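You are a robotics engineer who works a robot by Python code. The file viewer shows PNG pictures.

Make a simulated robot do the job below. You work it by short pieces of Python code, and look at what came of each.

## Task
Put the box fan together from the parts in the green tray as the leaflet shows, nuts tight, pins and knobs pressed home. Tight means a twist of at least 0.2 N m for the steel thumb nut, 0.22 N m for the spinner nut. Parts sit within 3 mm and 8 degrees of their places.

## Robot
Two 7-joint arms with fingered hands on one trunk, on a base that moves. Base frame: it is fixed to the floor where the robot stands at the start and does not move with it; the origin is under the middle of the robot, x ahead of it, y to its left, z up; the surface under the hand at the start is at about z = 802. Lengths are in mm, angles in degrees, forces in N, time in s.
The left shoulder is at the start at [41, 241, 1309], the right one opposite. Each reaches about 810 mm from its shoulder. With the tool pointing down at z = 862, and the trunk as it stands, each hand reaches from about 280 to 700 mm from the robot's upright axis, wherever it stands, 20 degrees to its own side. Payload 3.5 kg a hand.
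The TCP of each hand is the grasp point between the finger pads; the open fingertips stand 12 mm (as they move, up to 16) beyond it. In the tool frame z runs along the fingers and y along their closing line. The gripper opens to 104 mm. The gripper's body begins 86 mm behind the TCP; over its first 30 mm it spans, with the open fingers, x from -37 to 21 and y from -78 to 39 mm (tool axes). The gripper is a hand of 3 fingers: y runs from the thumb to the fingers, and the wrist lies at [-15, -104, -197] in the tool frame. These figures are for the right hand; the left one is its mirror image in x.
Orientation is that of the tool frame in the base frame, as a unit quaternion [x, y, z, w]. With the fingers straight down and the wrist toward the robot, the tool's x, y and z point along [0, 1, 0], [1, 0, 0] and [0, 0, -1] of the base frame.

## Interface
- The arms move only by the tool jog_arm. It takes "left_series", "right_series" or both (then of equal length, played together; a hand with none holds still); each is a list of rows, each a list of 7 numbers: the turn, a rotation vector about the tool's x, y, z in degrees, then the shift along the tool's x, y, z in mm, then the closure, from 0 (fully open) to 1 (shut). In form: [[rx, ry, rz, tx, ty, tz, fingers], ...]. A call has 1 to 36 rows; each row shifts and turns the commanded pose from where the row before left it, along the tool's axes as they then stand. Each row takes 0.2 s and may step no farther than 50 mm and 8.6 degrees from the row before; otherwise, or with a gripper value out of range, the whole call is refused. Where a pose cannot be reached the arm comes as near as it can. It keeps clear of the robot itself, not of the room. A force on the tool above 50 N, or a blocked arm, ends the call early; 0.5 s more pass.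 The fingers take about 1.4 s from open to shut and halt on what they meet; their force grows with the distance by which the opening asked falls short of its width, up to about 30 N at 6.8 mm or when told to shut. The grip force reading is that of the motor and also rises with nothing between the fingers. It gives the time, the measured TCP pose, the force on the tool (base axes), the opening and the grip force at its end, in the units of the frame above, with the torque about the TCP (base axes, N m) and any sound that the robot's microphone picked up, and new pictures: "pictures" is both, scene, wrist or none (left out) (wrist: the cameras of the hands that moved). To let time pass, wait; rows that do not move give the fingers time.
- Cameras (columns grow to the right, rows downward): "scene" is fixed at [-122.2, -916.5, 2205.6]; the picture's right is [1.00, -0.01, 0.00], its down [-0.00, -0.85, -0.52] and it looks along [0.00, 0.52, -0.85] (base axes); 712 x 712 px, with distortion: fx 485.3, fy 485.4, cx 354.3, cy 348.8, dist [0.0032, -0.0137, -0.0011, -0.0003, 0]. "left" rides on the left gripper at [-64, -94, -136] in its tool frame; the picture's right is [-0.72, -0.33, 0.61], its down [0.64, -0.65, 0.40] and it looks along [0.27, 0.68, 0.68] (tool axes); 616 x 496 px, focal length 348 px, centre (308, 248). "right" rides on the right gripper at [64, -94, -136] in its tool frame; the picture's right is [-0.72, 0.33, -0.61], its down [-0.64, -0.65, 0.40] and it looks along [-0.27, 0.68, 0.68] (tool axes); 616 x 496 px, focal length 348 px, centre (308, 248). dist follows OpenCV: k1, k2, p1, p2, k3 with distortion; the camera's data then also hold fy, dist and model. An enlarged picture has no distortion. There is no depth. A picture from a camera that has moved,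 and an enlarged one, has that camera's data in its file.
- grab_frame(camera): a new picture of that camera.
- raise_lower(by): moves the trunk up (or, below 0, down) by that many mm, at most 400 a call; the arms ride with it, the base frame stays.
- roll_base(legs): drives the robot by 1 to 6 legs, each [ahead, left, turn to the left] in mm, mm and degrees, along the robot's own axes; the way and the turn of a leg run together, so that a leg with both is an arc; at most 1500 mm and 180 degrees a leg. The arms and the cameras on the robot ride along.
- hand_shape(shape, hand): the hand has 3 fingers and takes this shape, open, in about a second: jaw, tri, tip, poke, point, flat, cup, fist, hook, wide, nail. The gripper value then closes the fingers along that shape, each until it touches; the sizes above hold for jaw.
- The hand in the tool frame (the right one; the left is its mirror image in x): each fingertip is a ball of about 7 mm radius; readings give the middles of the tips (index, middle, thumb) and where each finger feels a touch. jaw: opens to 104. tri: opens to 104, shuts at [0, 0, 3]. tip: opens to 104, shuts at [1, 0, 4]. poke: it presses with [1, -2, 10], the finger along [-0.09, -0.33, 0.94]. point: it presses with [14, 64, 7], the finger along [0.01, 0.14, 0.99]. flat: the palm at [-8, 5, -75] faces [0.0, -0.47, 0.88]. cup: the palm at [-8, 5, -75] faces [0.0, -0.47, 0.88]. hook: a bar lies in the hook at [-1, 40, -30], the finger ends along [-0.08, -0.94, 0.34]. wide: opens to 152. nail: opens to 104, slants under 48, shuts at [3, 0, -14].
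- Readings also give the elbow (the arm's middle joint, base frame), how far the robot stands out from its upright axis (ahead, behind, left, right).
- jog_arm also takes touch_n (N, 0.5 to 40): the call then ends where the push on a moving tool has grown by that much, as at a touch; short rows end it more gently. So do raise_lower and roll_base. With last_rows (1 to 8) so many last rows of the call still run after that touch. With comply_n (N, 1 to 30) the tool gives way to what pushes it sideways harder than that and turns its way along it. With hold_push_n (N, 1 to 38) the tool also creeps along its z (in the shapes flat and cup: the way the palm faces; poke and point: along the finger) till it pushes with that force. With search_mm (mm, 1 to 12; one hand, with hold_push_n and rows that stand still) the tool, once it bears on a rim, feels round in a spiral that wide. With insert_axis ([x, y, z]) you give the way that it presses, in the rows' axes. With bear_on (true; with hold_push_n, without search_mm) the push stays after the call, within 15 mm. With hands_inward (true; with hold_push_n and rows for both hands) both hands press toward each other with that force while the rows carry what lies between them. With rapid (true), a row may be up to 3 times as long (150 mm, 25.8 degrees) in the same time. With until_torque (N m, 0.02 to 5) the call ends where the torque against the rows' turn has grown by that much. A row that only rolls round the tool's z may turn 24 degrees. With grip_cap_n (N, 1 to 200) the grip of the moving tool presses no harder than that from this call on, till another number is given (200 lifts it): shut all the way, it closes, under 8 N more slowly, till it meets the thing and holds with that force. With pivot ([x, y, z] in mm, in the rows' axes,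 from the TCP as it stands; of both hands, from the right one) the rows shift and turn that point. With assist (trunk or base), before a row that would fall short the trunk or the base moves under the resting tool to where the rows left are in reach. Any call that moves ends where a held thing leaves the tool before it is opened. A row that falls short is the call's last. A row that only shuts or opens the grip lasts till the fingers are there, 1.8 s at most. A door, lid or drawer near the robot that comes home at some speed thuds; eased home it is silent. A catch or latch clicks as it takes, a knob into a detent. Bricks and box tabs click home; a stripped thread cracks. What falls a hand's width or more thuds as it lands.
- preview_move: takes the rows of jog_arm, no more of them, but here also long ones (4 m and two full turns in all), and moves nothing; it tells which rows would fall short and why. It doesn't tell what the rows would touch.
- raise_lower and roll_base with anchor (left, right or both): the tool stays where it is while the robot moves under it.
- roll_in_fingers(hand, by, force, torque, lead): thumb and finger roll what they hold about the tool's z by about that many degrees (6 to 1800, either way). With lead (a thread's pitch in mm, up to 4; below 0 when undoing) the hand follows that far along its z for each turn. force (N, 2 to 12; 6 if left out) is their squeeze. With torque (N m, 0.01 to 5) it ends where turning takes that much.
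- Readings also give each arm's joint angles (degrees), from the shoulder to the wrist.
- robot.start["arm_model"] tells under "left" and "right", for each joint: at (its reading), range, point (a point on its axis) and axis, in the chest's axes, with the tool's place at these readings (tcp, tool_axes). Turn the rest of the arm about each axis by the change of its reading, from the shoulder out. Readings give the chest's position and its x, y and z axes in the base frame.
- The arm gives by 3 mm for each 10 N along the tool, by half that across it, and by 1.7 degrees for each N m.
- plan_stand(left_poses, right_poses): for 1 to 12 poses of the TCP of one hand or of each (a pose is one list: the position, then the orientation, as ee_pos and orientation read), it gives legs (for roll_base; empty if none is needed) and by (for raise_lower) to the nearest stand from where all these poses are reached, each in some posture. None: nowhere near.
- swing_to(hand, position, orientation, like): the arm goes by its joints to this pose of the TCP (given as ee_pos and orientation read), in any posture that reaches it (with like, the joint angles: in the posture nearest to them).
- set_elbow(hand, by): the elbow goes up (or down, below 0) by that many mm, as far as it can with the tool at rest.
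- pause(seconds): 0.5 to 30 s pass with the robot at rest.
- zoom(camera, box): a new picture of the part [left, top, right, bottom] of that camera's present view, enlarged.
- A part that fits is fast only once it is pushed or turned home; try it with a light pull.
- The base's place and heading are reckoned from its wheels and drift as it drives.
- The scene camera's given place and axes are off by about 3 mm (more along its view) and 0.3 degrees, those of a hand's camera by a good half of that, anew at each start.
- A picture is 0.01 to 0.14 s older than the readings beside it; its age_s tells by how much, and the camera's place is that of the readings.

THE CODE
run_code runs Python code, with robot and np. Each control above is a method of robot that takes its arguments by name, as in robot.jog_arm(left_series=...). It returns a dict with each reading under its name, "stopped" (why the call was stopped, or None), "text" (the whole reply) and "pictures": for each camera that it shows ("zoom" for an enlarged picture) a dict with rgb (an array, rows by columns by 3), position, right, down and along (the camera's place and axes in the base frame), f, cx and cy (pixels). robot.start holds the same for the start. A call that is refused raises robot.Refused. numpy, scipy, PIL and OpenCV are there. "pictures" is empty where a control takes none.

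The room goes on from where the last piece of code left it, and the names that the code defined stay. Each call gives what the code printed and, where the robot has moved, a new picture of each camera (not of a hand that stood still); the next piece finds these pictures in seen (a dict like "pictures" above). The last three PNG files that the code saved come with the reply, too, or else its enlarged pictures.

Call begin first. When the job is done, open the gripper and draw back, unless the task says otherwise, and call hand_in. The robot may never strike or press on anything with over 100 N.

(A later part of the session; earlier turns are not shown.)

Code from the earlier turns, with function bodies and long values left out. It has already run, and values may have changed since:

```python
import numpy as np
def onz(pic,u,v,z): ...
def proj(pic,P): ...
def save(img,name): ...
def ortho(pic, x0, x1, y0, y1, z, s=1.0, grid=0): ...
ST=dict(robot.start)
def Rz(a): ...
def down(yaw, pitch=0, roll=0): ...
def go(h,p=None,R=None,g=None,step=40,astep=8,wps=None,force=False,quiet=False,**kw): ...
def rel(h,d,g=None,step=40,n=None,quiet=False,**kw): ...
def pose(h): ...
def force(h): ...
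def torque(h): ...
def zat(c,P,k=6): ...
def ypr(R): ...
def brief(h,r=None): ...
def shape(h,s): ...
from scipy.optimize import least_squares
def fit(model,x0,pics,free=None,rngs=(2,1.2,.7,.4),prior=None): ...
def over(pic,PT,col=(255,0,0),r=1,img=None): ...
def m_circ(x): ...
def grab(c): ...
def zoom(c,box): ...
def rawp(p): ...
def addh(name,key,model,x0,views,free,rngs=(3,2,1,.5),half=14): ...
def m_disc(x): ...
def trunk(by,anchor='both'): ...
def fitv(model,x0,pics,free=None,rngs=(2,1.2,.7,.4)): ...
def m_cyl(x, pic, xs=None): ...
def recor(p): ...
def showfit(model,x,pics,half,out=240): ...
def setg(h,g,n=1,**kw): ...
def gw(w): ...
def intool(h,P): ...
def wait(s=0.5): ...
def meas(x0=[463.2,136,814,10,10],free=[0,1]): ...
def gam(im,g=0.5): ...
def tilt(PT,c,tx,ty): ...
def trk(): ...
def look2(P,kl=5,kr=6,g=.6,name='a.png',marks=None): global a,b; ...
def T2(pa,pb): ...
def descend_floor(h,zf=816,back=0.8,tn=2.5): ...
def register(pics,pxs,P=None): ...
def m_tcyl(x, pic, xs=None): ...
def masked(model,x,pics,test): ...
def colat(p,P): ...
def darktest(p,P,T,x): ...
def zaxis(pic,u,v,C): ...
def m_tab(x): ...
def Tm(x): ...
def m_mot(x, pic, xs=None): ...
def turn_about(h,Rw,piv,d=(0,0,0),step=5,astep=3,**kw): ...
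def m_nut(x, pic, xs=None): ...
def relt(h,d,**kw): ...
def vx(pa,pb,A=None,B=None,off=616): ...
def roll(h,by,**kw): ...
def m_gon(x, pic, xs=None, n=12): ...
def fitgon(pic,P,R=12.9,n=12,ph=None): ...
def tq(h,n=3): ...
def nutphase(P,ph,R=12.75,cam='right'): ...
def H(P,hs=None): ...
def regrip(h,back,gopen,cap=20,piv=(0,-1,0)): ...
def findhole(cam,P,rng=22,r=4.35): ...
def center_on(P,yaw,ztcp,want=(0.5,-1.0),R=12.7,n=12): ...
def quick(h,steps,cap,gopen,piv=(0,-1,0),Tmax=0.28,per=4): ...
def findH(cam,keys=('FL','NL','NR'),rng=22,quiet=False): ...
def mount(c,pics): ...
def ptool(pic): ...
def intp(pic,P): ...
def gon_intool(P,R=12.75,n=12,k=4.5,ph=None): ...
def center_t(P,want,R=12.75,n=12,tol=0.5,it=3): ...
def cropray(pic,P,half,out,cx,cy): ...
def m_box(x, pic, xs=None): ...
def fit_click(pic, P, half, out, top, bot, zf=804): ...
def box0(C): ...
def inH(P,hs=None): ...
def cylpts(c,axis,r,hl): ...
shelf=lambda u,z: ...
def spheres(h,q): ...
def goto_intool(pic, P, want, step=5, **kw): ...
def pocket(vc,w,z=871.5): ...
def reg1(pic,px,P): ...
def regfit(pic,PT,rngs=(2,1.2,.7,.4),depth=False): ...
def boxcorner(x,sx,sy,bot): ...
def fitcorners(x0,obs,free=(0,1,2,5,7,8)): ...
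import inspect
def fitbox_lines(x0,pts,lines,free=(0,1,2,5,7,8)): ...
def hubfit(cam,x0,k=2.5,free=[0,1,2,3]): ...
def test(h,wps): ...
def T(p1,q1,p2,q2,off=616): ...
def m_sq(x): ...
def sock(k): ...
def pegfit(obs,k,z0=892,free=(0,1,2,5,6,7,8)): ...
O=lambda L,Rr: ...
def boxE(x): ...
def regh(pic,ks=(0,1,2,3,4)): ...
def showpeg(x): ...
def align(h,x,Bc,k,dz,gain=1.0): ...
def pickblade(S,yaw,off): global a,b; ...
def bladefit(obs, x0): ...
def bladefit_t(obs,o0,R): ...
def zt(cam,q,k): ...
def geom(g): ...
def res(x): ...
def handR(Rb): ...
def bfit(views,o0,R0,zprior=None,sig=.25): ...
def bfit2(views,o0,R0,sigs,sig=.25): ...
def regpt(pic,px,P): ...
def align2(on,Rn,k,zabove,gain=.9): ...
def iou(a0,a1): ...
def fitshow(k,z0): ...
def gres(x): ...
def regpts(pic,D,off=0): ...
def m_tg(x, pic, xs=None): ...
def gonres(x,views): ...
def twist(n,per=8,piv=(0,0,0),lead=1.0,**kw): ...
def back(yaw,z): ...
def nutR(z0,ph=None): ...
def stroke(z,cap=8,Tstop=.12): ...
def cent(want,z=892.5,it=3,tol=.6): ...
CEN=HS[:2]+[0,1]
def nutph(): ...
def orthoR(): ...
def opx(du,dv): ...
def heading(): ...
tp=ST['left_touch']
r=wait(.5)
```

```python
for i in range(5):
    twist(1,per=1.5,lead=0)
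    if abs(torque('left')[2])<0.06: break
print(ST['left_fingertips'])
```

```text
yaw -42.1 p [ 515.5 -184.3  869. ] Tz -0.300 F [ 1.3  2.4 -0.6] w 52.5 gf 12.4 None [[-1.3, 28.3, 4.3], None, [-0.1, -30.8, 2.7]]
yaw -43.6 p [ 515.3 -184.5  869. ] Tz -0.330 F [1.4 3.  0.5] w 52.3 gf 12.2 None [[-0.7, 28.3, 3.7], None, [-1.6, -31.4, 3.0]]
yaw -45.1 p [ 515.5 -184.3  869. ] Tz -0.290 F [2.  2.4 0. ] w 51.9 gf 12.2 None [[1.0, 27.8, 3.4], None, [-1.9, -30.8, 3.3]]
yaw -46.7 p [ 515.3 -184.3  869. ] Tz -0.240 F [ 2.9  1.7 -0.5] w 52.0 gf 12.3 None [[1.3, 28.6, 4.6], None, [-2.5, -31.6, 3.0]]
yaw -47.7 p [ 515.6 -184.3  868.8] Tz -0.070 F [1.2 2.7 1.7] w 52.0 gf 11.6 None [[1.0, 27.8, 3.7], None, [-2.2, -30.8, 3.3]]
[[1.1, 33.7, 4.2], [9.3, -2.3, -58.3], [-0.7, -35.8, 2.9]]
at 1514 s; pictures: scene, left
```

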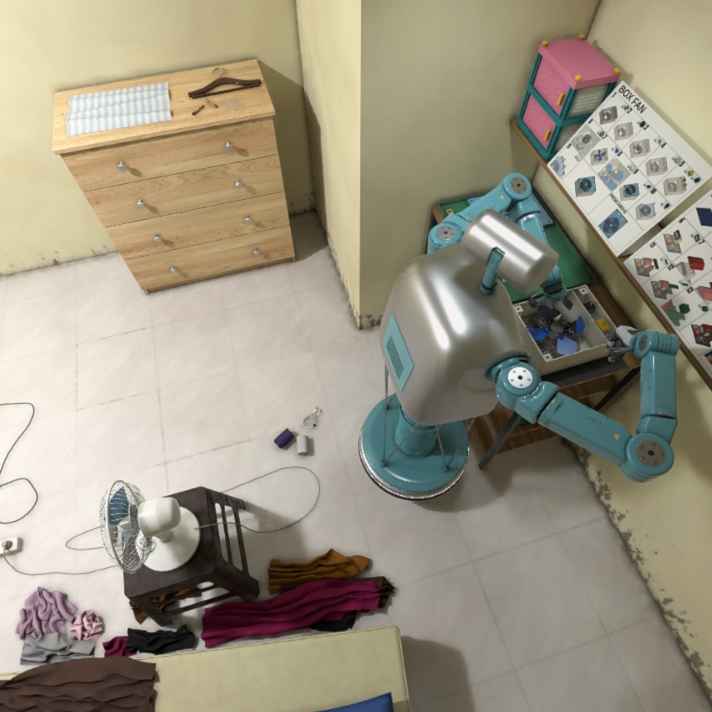

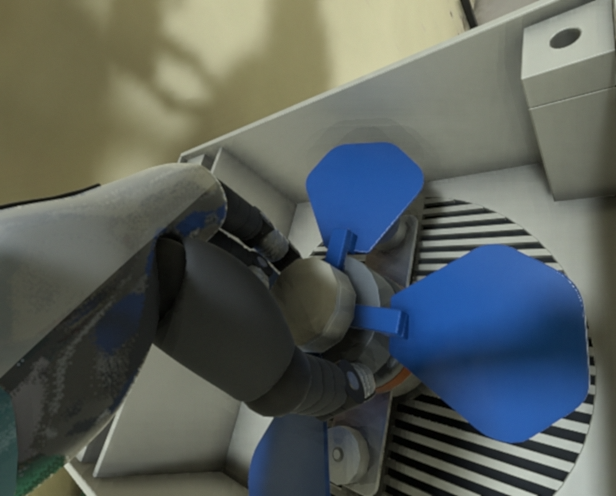

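```python
setg('left',0.38)
print(ST['left_touch'],force('left'))
r=rel('left',[0,0,50],step=4,touch_n=3)
print(ST['left_touch'])
if not r['stopped']:
    rel('left',[0,0,30],step=10)
    wait(.5)
    nutph(); heading()
    hr=findH('right',rng=20)
    look2([515,-184,880],3,4)
```

```text
w 64.6 gf 0.0 tips [[1.7, 38.7, 3.6], [9.7, -4.1, -48.4], [-0.7, -40.8, 3.0]] {'left_mean force': [0.22, 1.09, 0.35], 'right_mean force': [0.18, -0.06, 0.14]}
[[1.0, 27.8, 3.7], None, [-2.2, -30.8, 3.3]] [-0.8   0.12 -0.3 ]
left t=1518.2 p=[ 515.43 -185.15  918.9 ] ypr=[-47.59  -0.14   0.21] F=[-0.5 -0.3  0.2] T=[-0.01  0.02 -0.02] w=64.6 gf=0.0 elb=[ 427.  166. 1197.]
[[1.0, 27.8, 3.7], None, [-2.2, -30.8, 3.3]]
left t=1519.4 p=[ 515.89 -186.11  946.8 ] ypr=[-47.43  -0.04   0.16] F=[ 0.3 -0.7  0.1] T=[-0.03  0.02 -0.02] w=64.6 gf=0.0 elb=[ 424.  167. 1221.]
nut [ 511.43 -183.02  889.7    20.95   22.94] phase 22.94 0.085
moves [[0.0, -0.4], [0.5, -0.1]] turn 0.5
right FL [658.33 -86.12 896.7 ] 0.96 0.1
right NL [412.62 -89.83 896.7 ] 0.97 0.07
right NR [ 415.17 -285.3   896.7 ] 0.95 0.04
right [ 511.73 -186.09    0.81] 0.29
at 1520 s; pictures: scene, left, a.png
```

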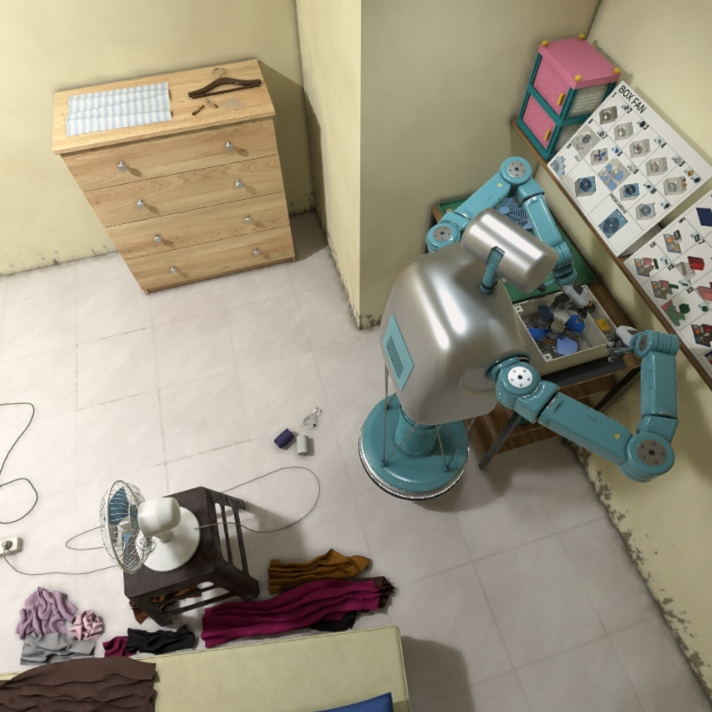

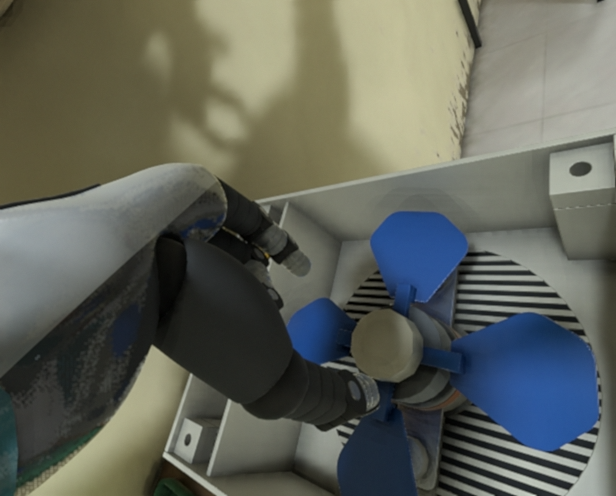

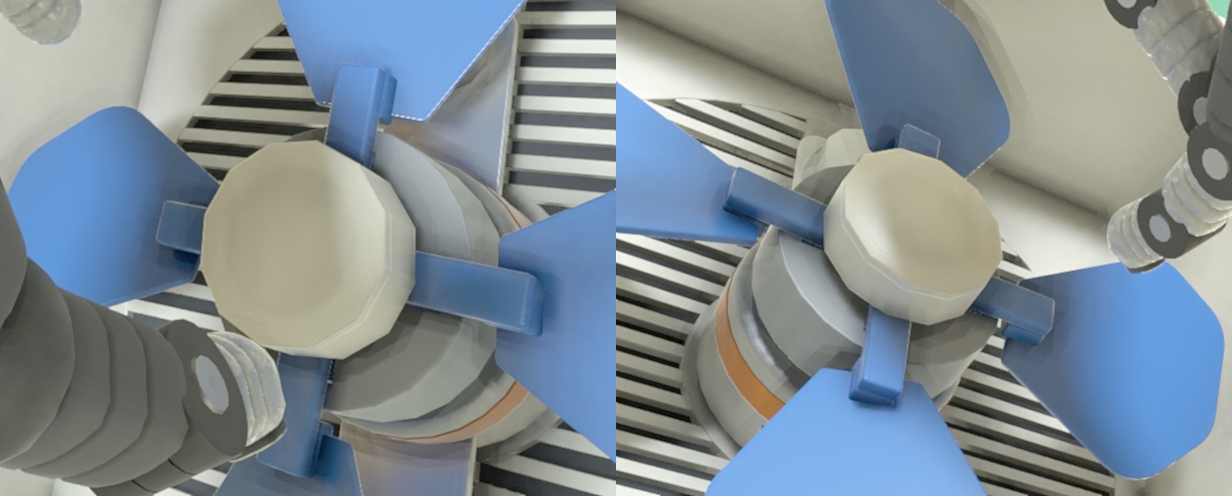

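```python
HS=hr+[0.8,2.3,0]
z1=zoom('scene',[560,120,680,240]); save(z1['rgb'],'a.png')
z2=zoom('scene',[575,165,665,255]); save(z2['rgb'],'b.png')
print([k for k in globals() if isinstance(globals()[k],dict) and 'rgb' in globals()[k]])
import os; print(sorted(os.listdir('.')))
```

```text
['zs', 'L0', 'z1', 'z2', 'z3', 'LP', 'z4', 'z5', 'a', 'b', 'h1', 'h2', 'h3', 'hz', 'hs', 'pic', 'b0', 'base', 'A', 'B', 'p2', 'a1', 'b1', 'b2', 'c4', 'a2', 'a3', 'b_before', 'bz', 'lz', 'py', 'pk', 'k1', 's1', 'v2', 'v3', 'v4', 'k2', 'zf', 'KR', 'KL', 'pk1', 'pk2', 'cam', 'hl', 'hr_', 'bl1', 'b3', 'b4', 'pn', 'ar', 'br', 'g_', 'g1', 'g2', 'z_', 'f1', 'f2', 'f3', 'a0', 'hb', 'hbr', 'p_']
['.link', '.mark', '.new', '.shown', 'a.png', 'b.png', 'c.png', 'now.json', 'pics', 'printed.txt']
at 1520 s; pictures: a.png, b.png
```

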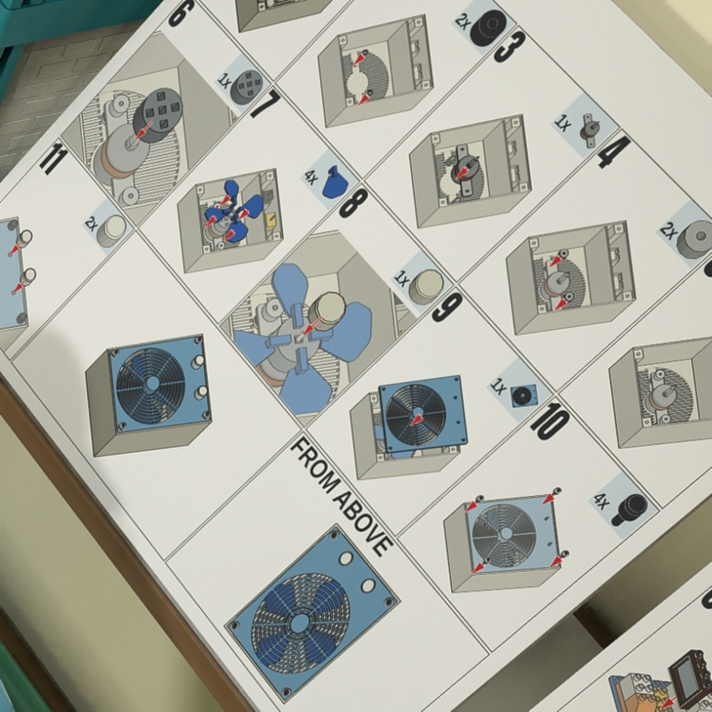

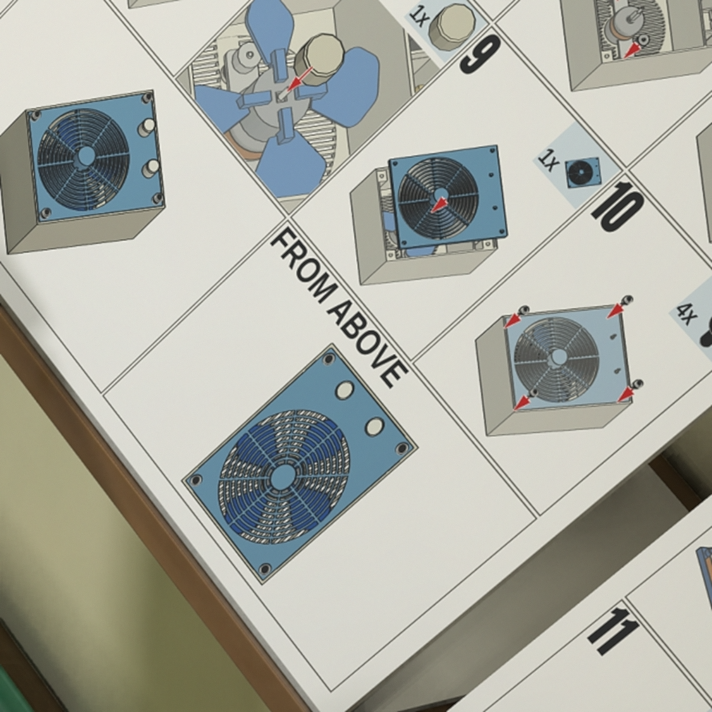

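```python
test('left',[([500,-100,990],down(-30)),([490,150,980],down(0)),([480,300,960],down(10))])
print(ST['left_joint_angles'] if 'left_joint_angles' in ST else [k for k in ST if 'left' in k])
```

```text
[480 300 960] [10. -0.  0.] (94, 'knuck', 'shelf', 2) 0.0 [ 131.  110. -113.  120.   70.  -67.   24.] every row is in reach
left fingertips at the last pose, as now bent (base frame): [[414.0, 441.0, 956.0], [371.0, 429.0, 1007.0], [342.0, 404.0, 957.0
['left_ee_pos', 'left_orientation', 'left_contact_force', 'left_wrist_torque', 'left_grip_width', 'left_grip_force', 'left_shape', 'left_fingertips', 'left_joint angles', 'left_elbow', 'trunk travel left (down, up)', "left joints allow a turn about the tool's z of", 'the left forearm leant on something, up to 25 N', 'stopped in row 5 (left hand)', 'left hand out of reach, approached as far as the arm can', 'the left forearm leant on something, up to 6 N', 'left_mean force', 'left_touch', 'stopped in row 8 (left hand)', 'stopped in row 9 (left hand)', 'stopped in row 24 (left hand)', 'stopped in row 10 (left hand)', 'stopped in row 7 (left hand)', 'stopped in row 1 (left hand)', 'stopped in row 17 (left hand)', 'stopped in row 11 (left hand)', 'stopped in row 12 (left hand)', 'stopped in row 25 (left hand)', 'stopped in row 4 (left hand)', 'stopped in row 18 (left hand)', 'stopped in row 35 (left hand)', 'stopped in row 15 (left hand)', 'stopped in row 6 (left hand)']
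at 1520 s; pictures: scene
```

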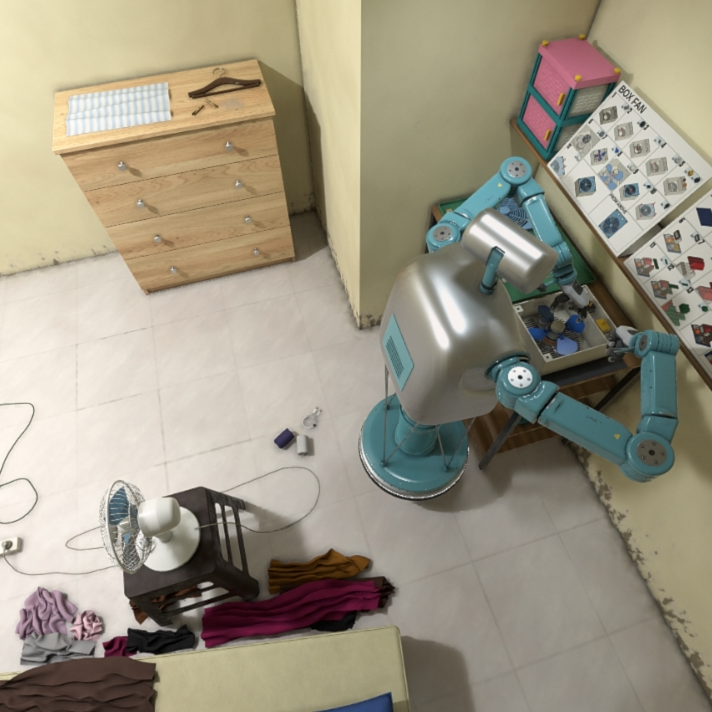

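```python
setg('left',0.9)
go('left',wps=[([500,-100,990],down(-30)),([490,150,980],down(0)),([480,300,960],down(10))])
wait(.5)
print(ST['left_joint angles'])
G1=grab('left'); save(gam(G1['rgb'],.7),'a.png')
save(ortho(G1,470,820,260,560,825,s=2.5,grid=20),'b.png')
```

```text
w 11.2 gf 0.1 tips [[-1.5, 10.6, 4.4], [9.0, -3.8, -46.7], [-0.2, -13.3, 2.4]] {'left_mean force': [-0.14, -0.06, 0.16], 'right_mean force': [0.02, 0.09, -0.11]}
left t=1525.2 p=[481.98 301.53 959.8 ] ypr=[ 9.83  0.06 -0.1 ] F=[-0.3 -1.1  0.2] T=[0.01 0.01 0.01] w=9.4 gf=0.1 elb=[ 107.  327. 1105.]
[131.7, 109.8, -112.5, 119.4, 70.8, -67.3, 23.1]
at 1526 s; pictures: scene, left, a.png, b.png
```

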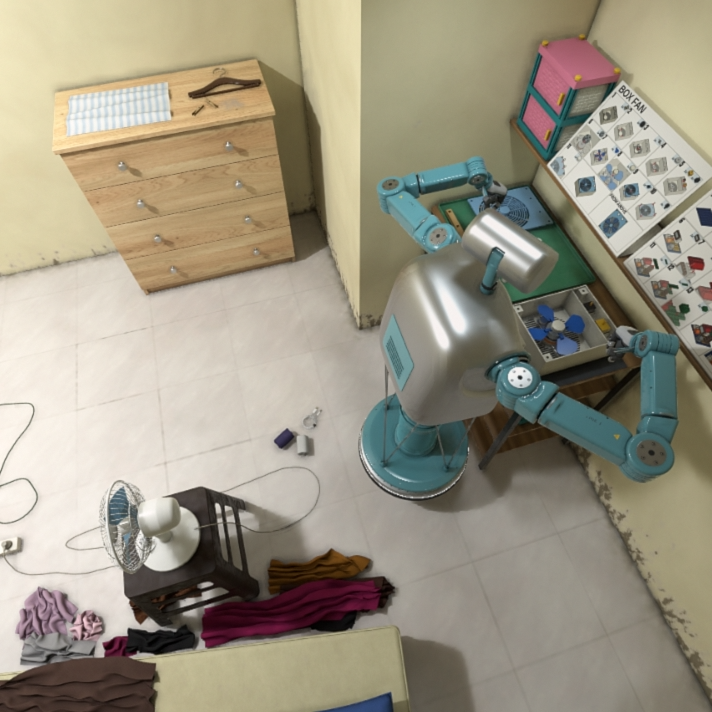

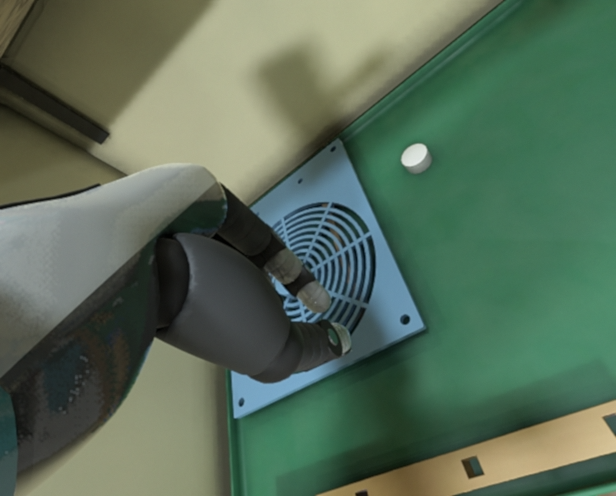

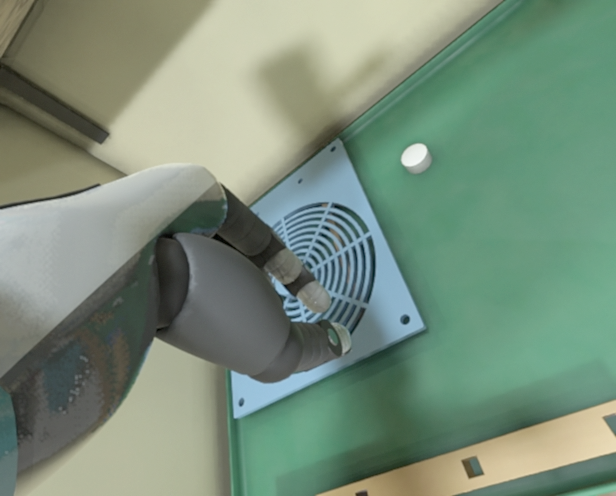

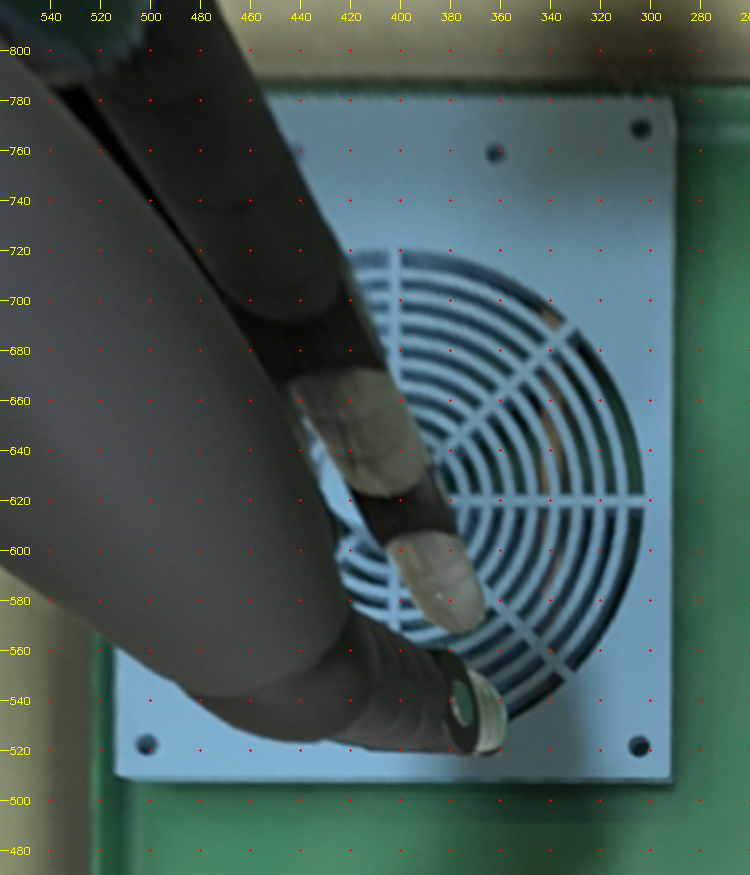

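```python
test('left',[([520,380,940],down(45))])
go('left',[520,380,940],down(45))
wait(.5)
G2=grab('left'); 
Z2=zat('left',[619,402,835],4)
save(np.hstack([gam(G2['rgb'],.7),gam(Z2['rgb'],.7)]),'a.png')
save(ortho(G2,470,820,260,560,827,s=2.5,grid=20),'b.png')
```

```text
[520 380 940] [45. -0.  0.] (105, 'body', 'shelf', 4) 0.0 [ 130.   98. -120.  106.   55.  -71.   60.] every row is in reach
left fingertips at the last pose, as now bent (base frame): [[400.0, 519.0, 937.0], [383.0, 509.0, 988.0], [387.0, 497.0, 938.0]
left t=1527.1 p=[517.77 380.63 940.2 ] ypr=[44.93  0.11  0.03] F=[-0.5  0.4  0.3] T=[-0.02  0.02 -0.01] w=9.4 gf=0.0 elb=[ 153.  336. 1130.]
at 1528 s; pictures: scene, left, a.png, b.png
```

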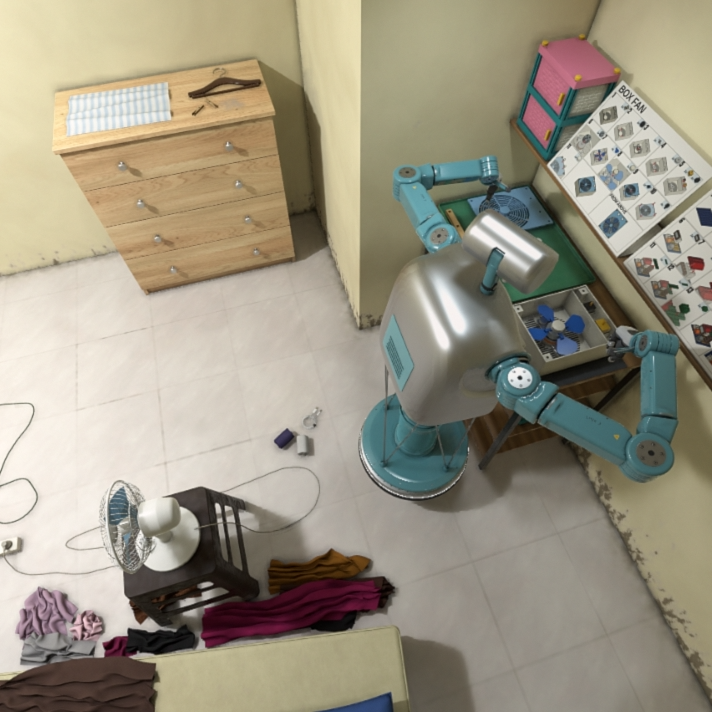

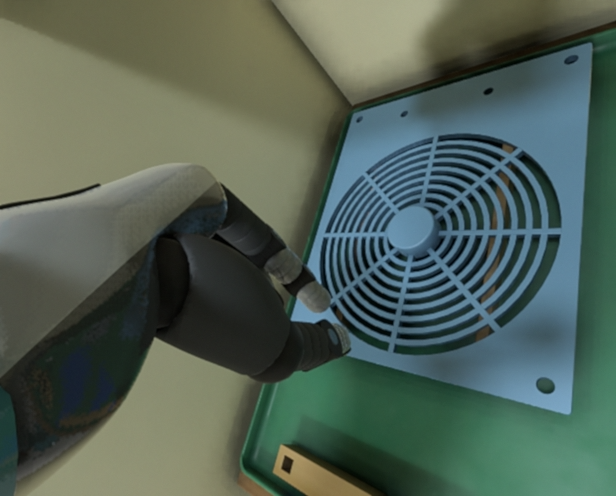

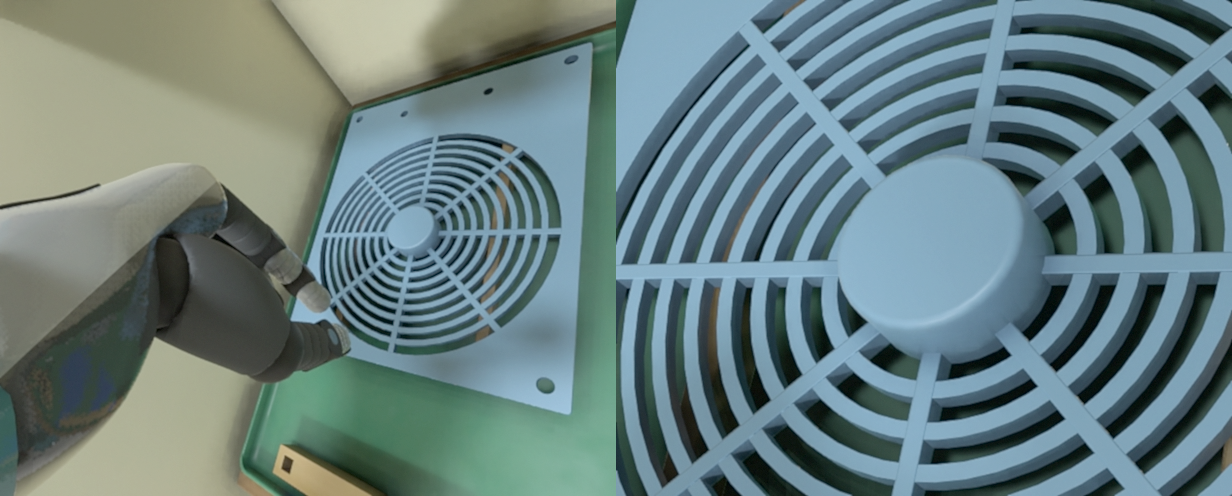

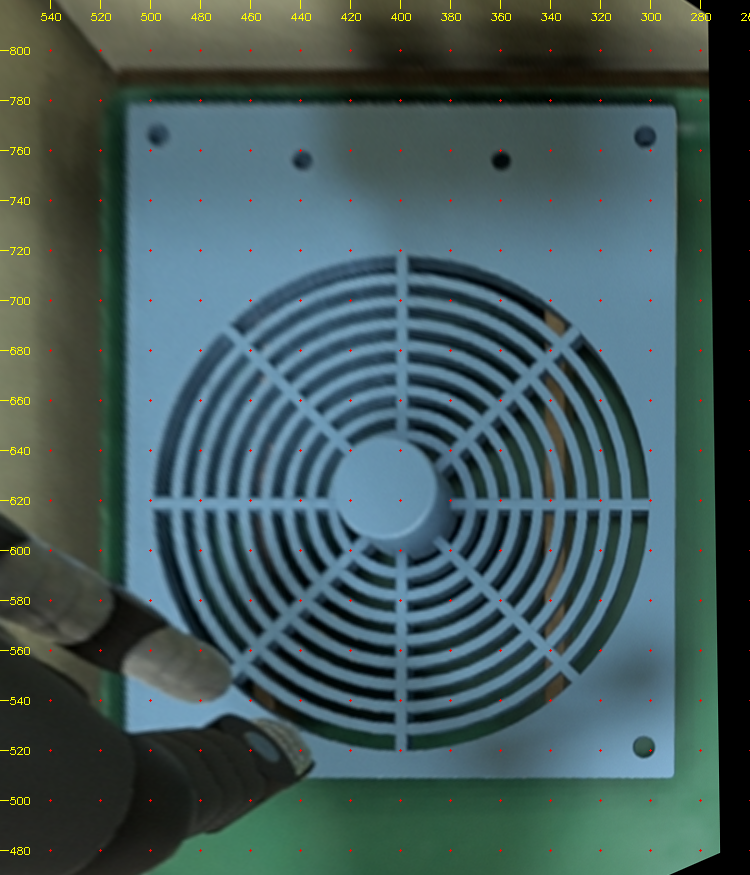

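```python
GH={'FL':(147.7,97.7),'FR':(147.7,-97.7),'NL':(-97.7,97.7),'NR':(-97.7,-97.7),'SL':(138,40),'SR':(138,-40)}
obs={}
for k,(x,y) in GH.items():
    P=np.array([618.5+x,399.5+y,827])
    if k=='NL': continue
    pic=zat('left',P,6)
    xx,e=fit(m_circ,[*P,4.3],[pic],[0,1,3],(2,1.2,.7,.4))
    u,v=proj(pic,xx[:3])[0]; obs[k]=(pic,u,v); print(k,xx.round(2),round(e,2))
def resid(x):
    return np.concatenate([proj(obs[k][0],Rz(x[3]).apply([*GH[k],0])+x[:3])[0]-obs[k][1:] for k in ('FL','FR','NR')])
o=least_squares(resid,[618.5,399.5,827,0]); print(o.x,np.abs(o.fun).max())
GP=o.x
for k in ('SL','SR'): print(k,Rz(-GP[3]).apply(onz(*obs[k],GP[2])-GP[:3]))
pic=zat('left',[618.5,399.5,835],6)
x,e=fitv(m_cyl,[GP[0],GP[1],GP[2]+12,20,12],[pic],[2,3],(2,1.2,.7,.4)); print(x,e)
save(over(pic,m_cyl(x,pic),img=gam(pic['rgb'],.7)),'a.png')
for yaw in (0,15,30):
    test('left',[([600,400,900],down(yaw)),([618,400,836],down(yaw)),([618,400,880],down(yaw)),([540,300,950],down(yaw)),([512,0,955],down(yaw)),([512,-184,955],down(yaw)),([512,-184,910],down(yaw))])
```

```text
FL [765.92 496.56 827.     4.43] 0.02
FR [765.27 301.89 827.     4.49] 0.03
NR [521.13 302.43 827.     4.55] 0.01
SL [755.83 438.95 827.     4.06] 0.03
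SR [755.58 359.51 827.     4.09] 0.02
[619.14 400.09 825.83  -0.12] 0.5113532555541269
SL [137.84  39.96   0.  ]
SR [137.76 -39.86   0.  ]
[619.14 400.09 837.57  19.97  12.  ] 0.10471776327593581
[ 512 -184  910] [ 0. -0.  0.] (61, 'knuck', 'table', 7) 0.3 [ 117.   15. -115.  124.   57.  -79.  118.] every row is in reach
left fingertips at the last pose, as now bent (base frame): [[556.0, -34.0, 908.0], [538.0, -28.0, 959.0], [532.0, -40.0, 909.0]
[ 512 -184  910] [15. -0.  0.] (61, 'knuck', 'table', 5) 0.2 [ 115.   10. -112.  120.   63.  -88.  129.] every row is in reach
left fingertips at the last pose, as now bent (base frame): [[555.0, -31.0, 908.0], [536.0, -30.0, 959.0], [533.0, -43.0, 909.0]
[ 512 -184  910] [30. -0.  0.] (61, 'knuck', 'table', 3) 0.3 [ 114.    6. -111.  114.   70.  -95.  140.] every row is in reach
left fingertips at the last pose, as now bent (base frame): [[553.0, -28.0, 908.0], [535.0, -33.0, 959.0], [535.0, -45.0, 909.0]
at 1528 s; pictures: scene, a.png
```

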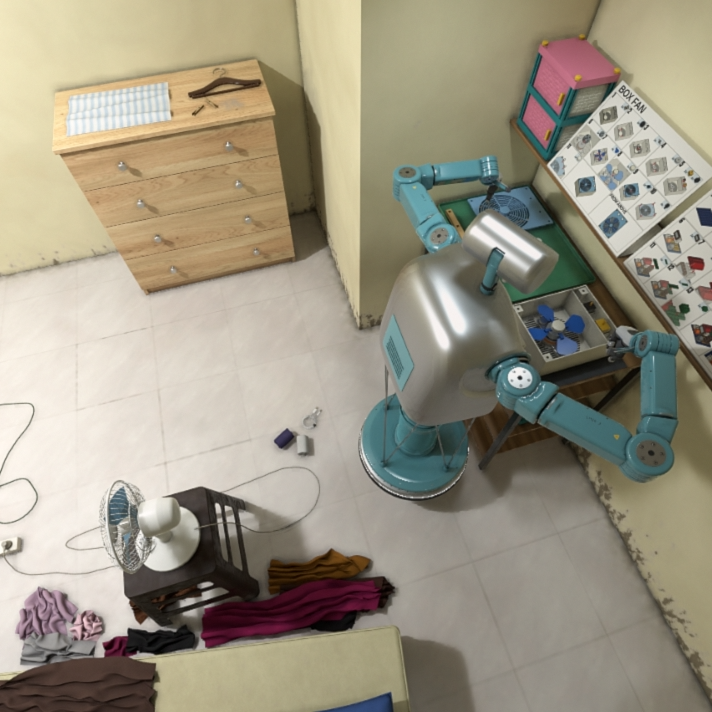

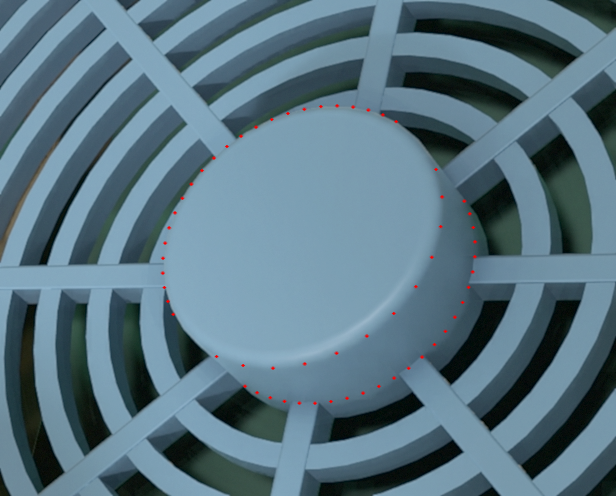

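```python
go('left',[570,390,910],down(0))
shape('left','tri'); setg('left',0.44,grip_cap_n=20)
go('left',[619,400,862],down(0),step=15)
wait(.5)
pic=zat('left',[619,400,838],4)
x,e=fitv(m_cyl,[GP[0],GP[1],GP[2]+12,20,12],[pic],[0,1],(2,1.2,.7,.4)); print(x,e, 'in tool',intp(pic,x[:3]))
save(over(pic,m_cyl(x,pic),img=gam(pic['rgb'],.7)),'a.png')
print(ST['left_fingertips'])
```

```text
left t=1529.1 p=[570.65 389.81 911.5 ] ypr=[ 0.1  -0.11 -0.23] F=[ 0.  -0.3 -0.2] T=[ 0.    0.   -0.06] w=9.4 gf=0.1 elb=[ 201.  336. 1150.]
left t=1530.0 p=[570.47 389.55 911.3 ] ypr=[ 0.26 -0.18 -0.14] F=[ 0.2 -0.5 -0.2] T=[ 0.03 -0.03 -0.01] w=92.4 gf=0.0 elb=[ 201.  333. 1147.]
[[-5.8, 52.6, 4.1], [9.7, 49.2, 4.7], [-0.5, -57.5, 1.2]]
w 57.0 gf 0.0 tips [[-7.6, 35.5, 4.8], [9.3, 36.1, 4.7], [0.3, -37.4, 2.3]] {'left_mean force': [-0.03, 0.05, 0.12], 'right_mean force': [0.0, 0.0, -0.21]}
left t=1533.2 p=[618.26 398.73 862.6 ] ypr=[-0.31 -0.14  0.18] F=[ 0.4 -0.   0.2] T=[0.01 0.01 0.05] w=57.6 gf=0.1 elb=[ 266.  316. 1150.]
[618.46 400.74 837.83  20.    12.  ] 0.13965587140012253 in tool [ 0.87  0.56 24.71]
[[-7.6, 35.5, 4.8], [8.9, 37.9, 4.1], [0.3, -37.4, 2.3]]
at 1534 s; pictures: scene, left, a.png
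```

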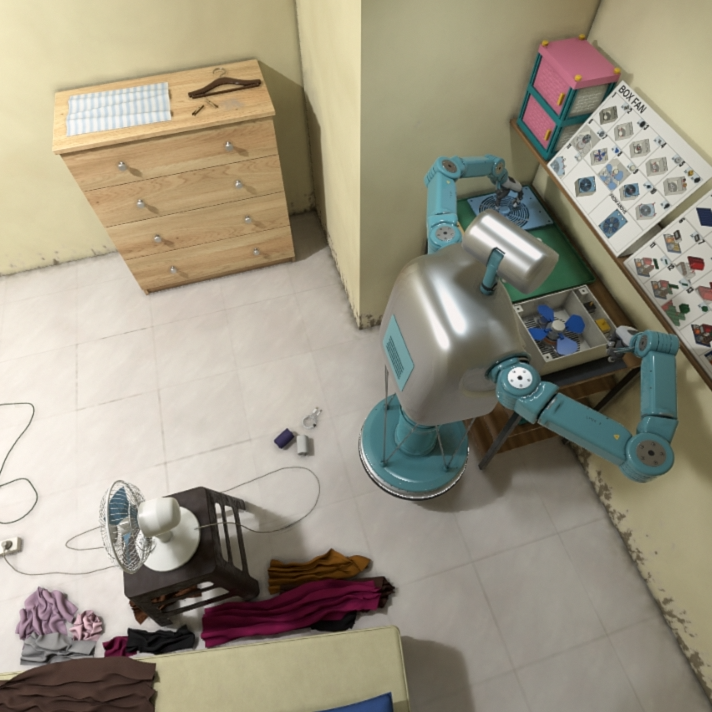

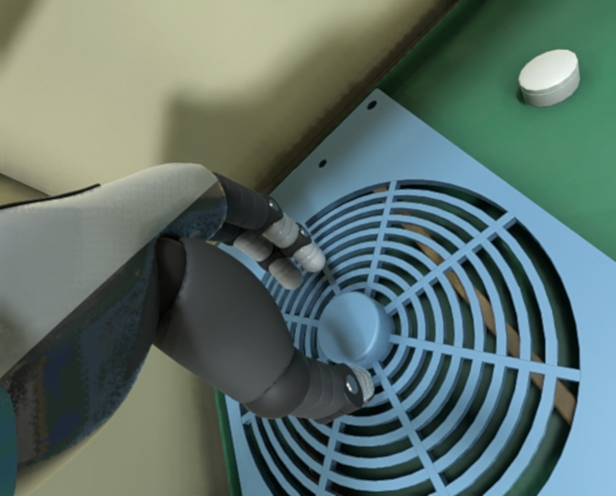

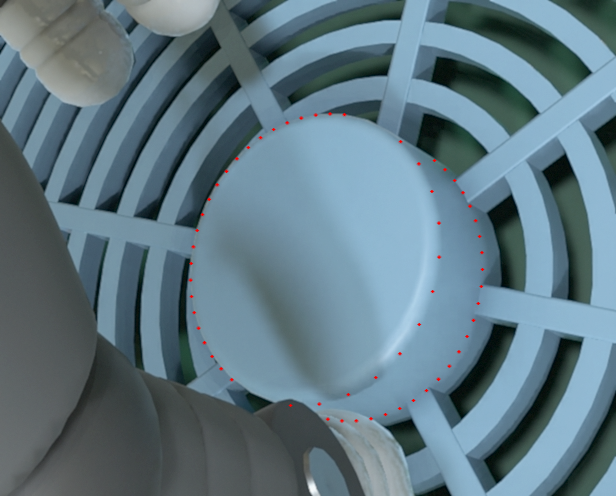

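```python
RG=down(0,2.5)
go('left',[619.0,400.3,845],RG,step=6)
r=rel('left',[0,0,-12],step=1,touch_n=1.5)
wait(.5); brief('left'); print(ST['left_touch'],ST['left_fingertips'])
pic=zat('left',[619,400,838],3); save(gam(pic['rgb'],.7),'a.png')
```

```text
left t=1534.6 p=[620.48 402.88 844.3 ] ypr=[-0.06  2.93 -0.08] F=[ 0.6 -0.3 -0.4] T=[ 0.01 -0.    0.05] w=57.6 gf=0.1 elb=[ 266.  316. 1139.]
left t=1536.5 p=[619.91 401.59 840.2 ] ypr=[-0.06  2.93 -0.08] F=[-1.1 -0.9  0.9] T=[-0.01  0.    0.02] w=57.6 gf=0.1 elb=[ 267.  315. 1139.]
  STOPPED: stopped in row 7 (left hand): the force on the tool changed by as much as was asked; the commanded pose now lies on the row's line, as far along as the tool got
  left_touch: [None, None, [-3.5, -40.6, 10.4]]
  stopped in row 7 (left hand): the force on the tool changed by as much as was asked; the commanded pose now lies on the row's line, as far along as the tool got
left t=1537.0 p=[619.84 401.71 840.2 ] ypr=[-0.06  2.93 -0.08] F=[ 0.2  0.3 -1. ] T=[0.   0.01 0.  ] w=57.6 gf=0.1 elb=[ 267.  315. 1139.]
[None, None, [-4.2, -40.5, 10.5]] [[-7.6, 35.5, 4.8], [8.9, 37.9, 4.1], [0.3, -37.4, 2.3]]
at 1537 s; pictures: scene, left, a.png
```

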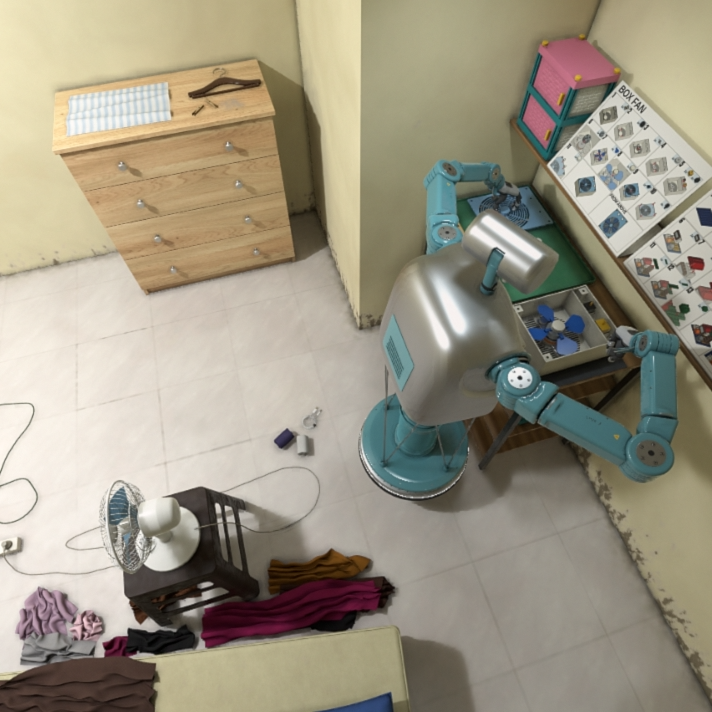

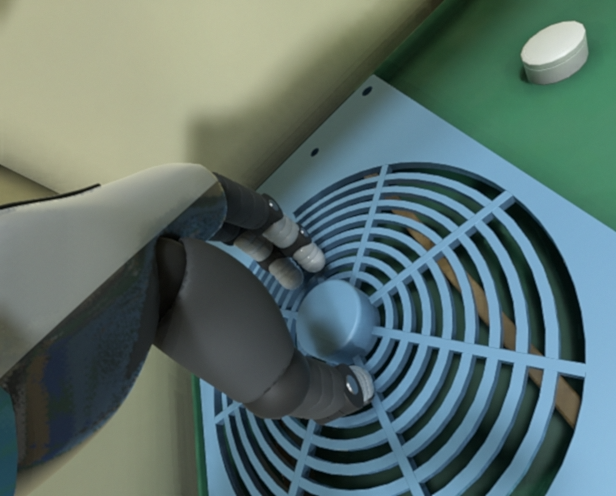

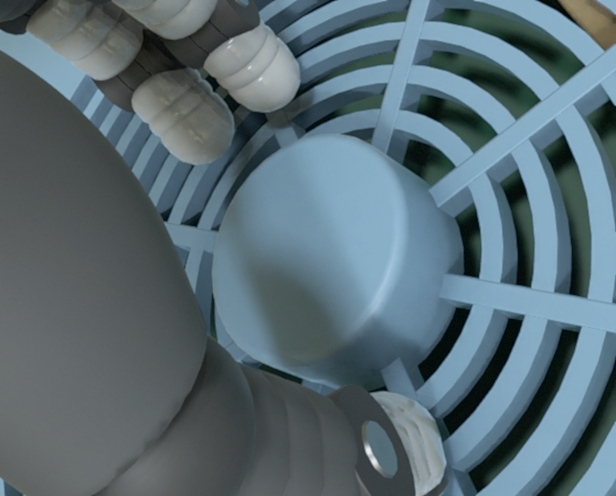

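```python
RG=down(0,0.5)
p=pose('left')[0]
go('left',[619.2,400.5,842],RG,step=3)
r=rel('left',[0,0,-7],step=.7,touch_n=2)
wait(.5); brief('left'); print(ST['left_touch'],ST['left_fingertips'])
pic=zat('left',[619,400,838],3)
x,e=fitv(m_cyl,[GP[0],GP[1],GP[2]+12,20,12],[pic],[0,1,2],(2,1.2,.7,.4)); print(x,e, 'in tool',intp(pic,x[:3]))
save(over(pic,m_cyl(x,pic),img=gam(pic['rgb'],.7)),'a.png')
```

```text
left t=1537.5 p=[619.95 399.91 841.1 ] ypr=[ 0.1   0.07 -0.09] F=[-0.9  0.8  0.2] T=[ 0.02 -0.01 -0.02] w=57.6 gf=0.1 elb=[ 275.  315. 1141.]
left t=1539.8 p=[619.58 399.71 837.9 ] ypr=[ 0.1   0.16 -0.02] F=[ 0.2 -0.3  1.2] T=[ 0.01 -0.09  0.  ] w=56.9 gf=0.1 elb=[ 277.  313. 1138.]
  STOPPED: stopped in row 9 (left hand): the force on the tool changed by as much as was asked; the commanded pose now lies on the row's line, as far along as the tool got
  left_touch: [None, [13.0, 36.0, 12.6], None]
  stopped in row 9 (left hand): the force on the tool changed by as much as was asked; the commanded pose now lies on the row's line, as far along as the tool got
left t=1540.3 p=[619.7  399.77 837.9 ] ypr=[ 0.1   0.16 -0.02] F=[-0.3  0.6  1.2] T=[ 0.01 -0.09  0.03] w=56.9 gf=0.1 elb=[ 277.  313. 1138.]
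[None, [12.9, 34.9, 12.1], None] [[-7.6, 35.5, 4.8], [8.8, 36.2, 3.9], [0.3, -37.4, 2.3]]
[618.67 400.69 838.46  20.    12.  ] 0.09762440578062545 in tool [ 0.26 -1.95  0.1 ]
at 1540 s; pictures: scene, a.png
```

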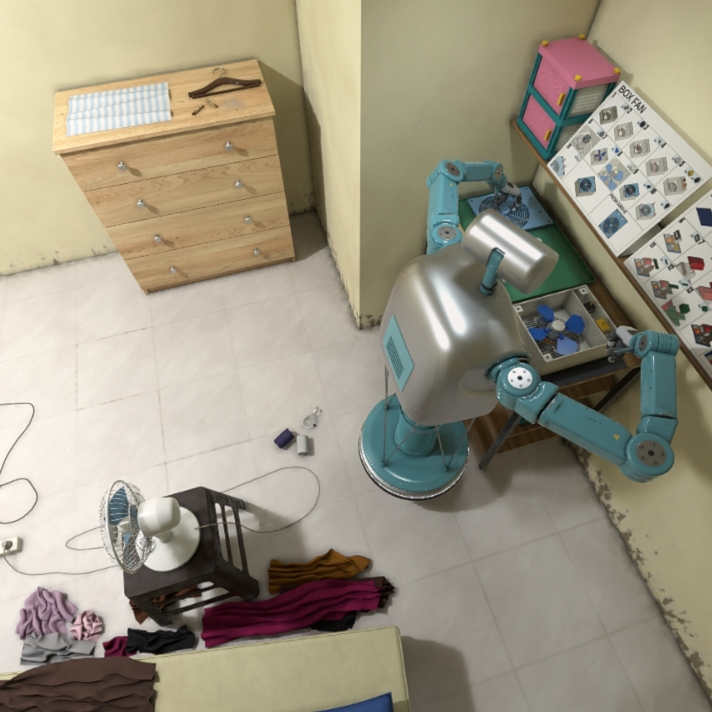

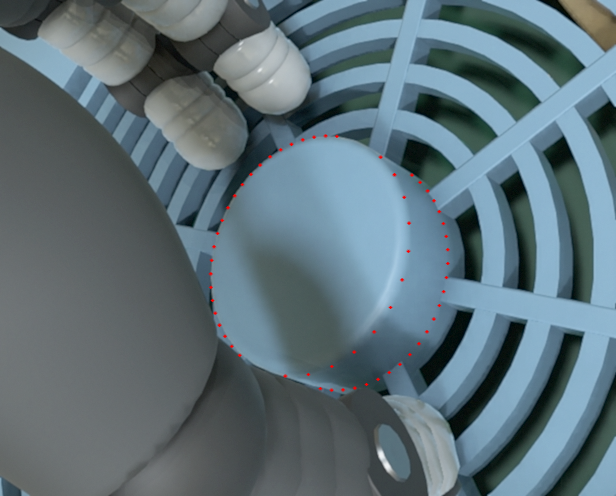

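```python
p=pose('left')[0]
go('left',[619.0,400.2,838.8],down(0,1.0),step=1)
setg('left',0.6,grip_cap_n=8); print(ST['left_touch'])
setg('left',1.0,grip_cap_n=8); print(ST['left_touch'],force('left'))
setg('left',1.0,n=2,grip_cap_n=20); print(ST['left_touch'],force('left'))
wait(.5); brief('left')
pic=zat('left',[619,400,838],3); save(gam(pic['rgb'],.7),'a.png')
```

```text
left t=1541.2 p=[619.31 399.88 838.6 ] ypr=[0.1  1.15 0.  ] F=[ 0.8 -0.1 -0.7] T=[-0.02  0.02  0.01] w=56.9 gf=0.0 elb=[ 269.  317. 1136.]
w 41.4 gf 0.0 tips [[-8.4, 26.9, 4.4], [9.4, 27.2, 4.2], [-0.5, -28.6, 4.1]] {'left_mean force': [-0.03, 0.22, -0.03], 'right_mean force': [-0.07, -0.32, -0.17]}
[None, [12.9, 34.9, 12.1], None]
w 33.0 gf 5.5 tips [[-9.4, 23.8, 4.1], [8.9, 22.2, 3.9], [0.5, -25.2, 2.8]] {'left_mean force': [0.18, -0.3, 0.15], 'left_touch': [[-8.5, 17.5, 3.8], [6.4, 17.0, 3.3], [-1.2, -19.3, 3.2]], 'right_mean force': [0.28, -0.03, -0.31]}
[[-8.5, 17.5, 3.8], [6.4, 17.0, 3.3], [-1.2, -19.3, 3.2]] [-1.35  1.11  0.4 ]
w 31.2 gf 17.8 tips [[-8.6, 23.3, 4.3], [9.4, 20.0, 3.2], [0.5, -23.9, 2.4]] {'left_mean force': [-0.2, -0.05, 0.0], 'left_touch': [[-8.5, 17.8, 4.1], [7.1, 17.4, 3.9], [-0.9, -18.8, 3.1]], 'right_mean force': [0.05, 0.0, 0.03]}
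[[-8.5, 17.8, 4.1], [7.1, 17.4, 3.9], [-0.9, -18.8, 3.1]] [0.44 0.08 0.2 ]
left t=1544.8 p=[619.41 399.86 838.7 ] ypr=[0.1  1.15 0.  ] F=[0.2 0.8 0.4] T=[-0.01  0.    0.03] w=29.9 gf=20.6 elb=[ 269.  317. 1136.]
at 1545 s; pictures: scene, left, a.png
```

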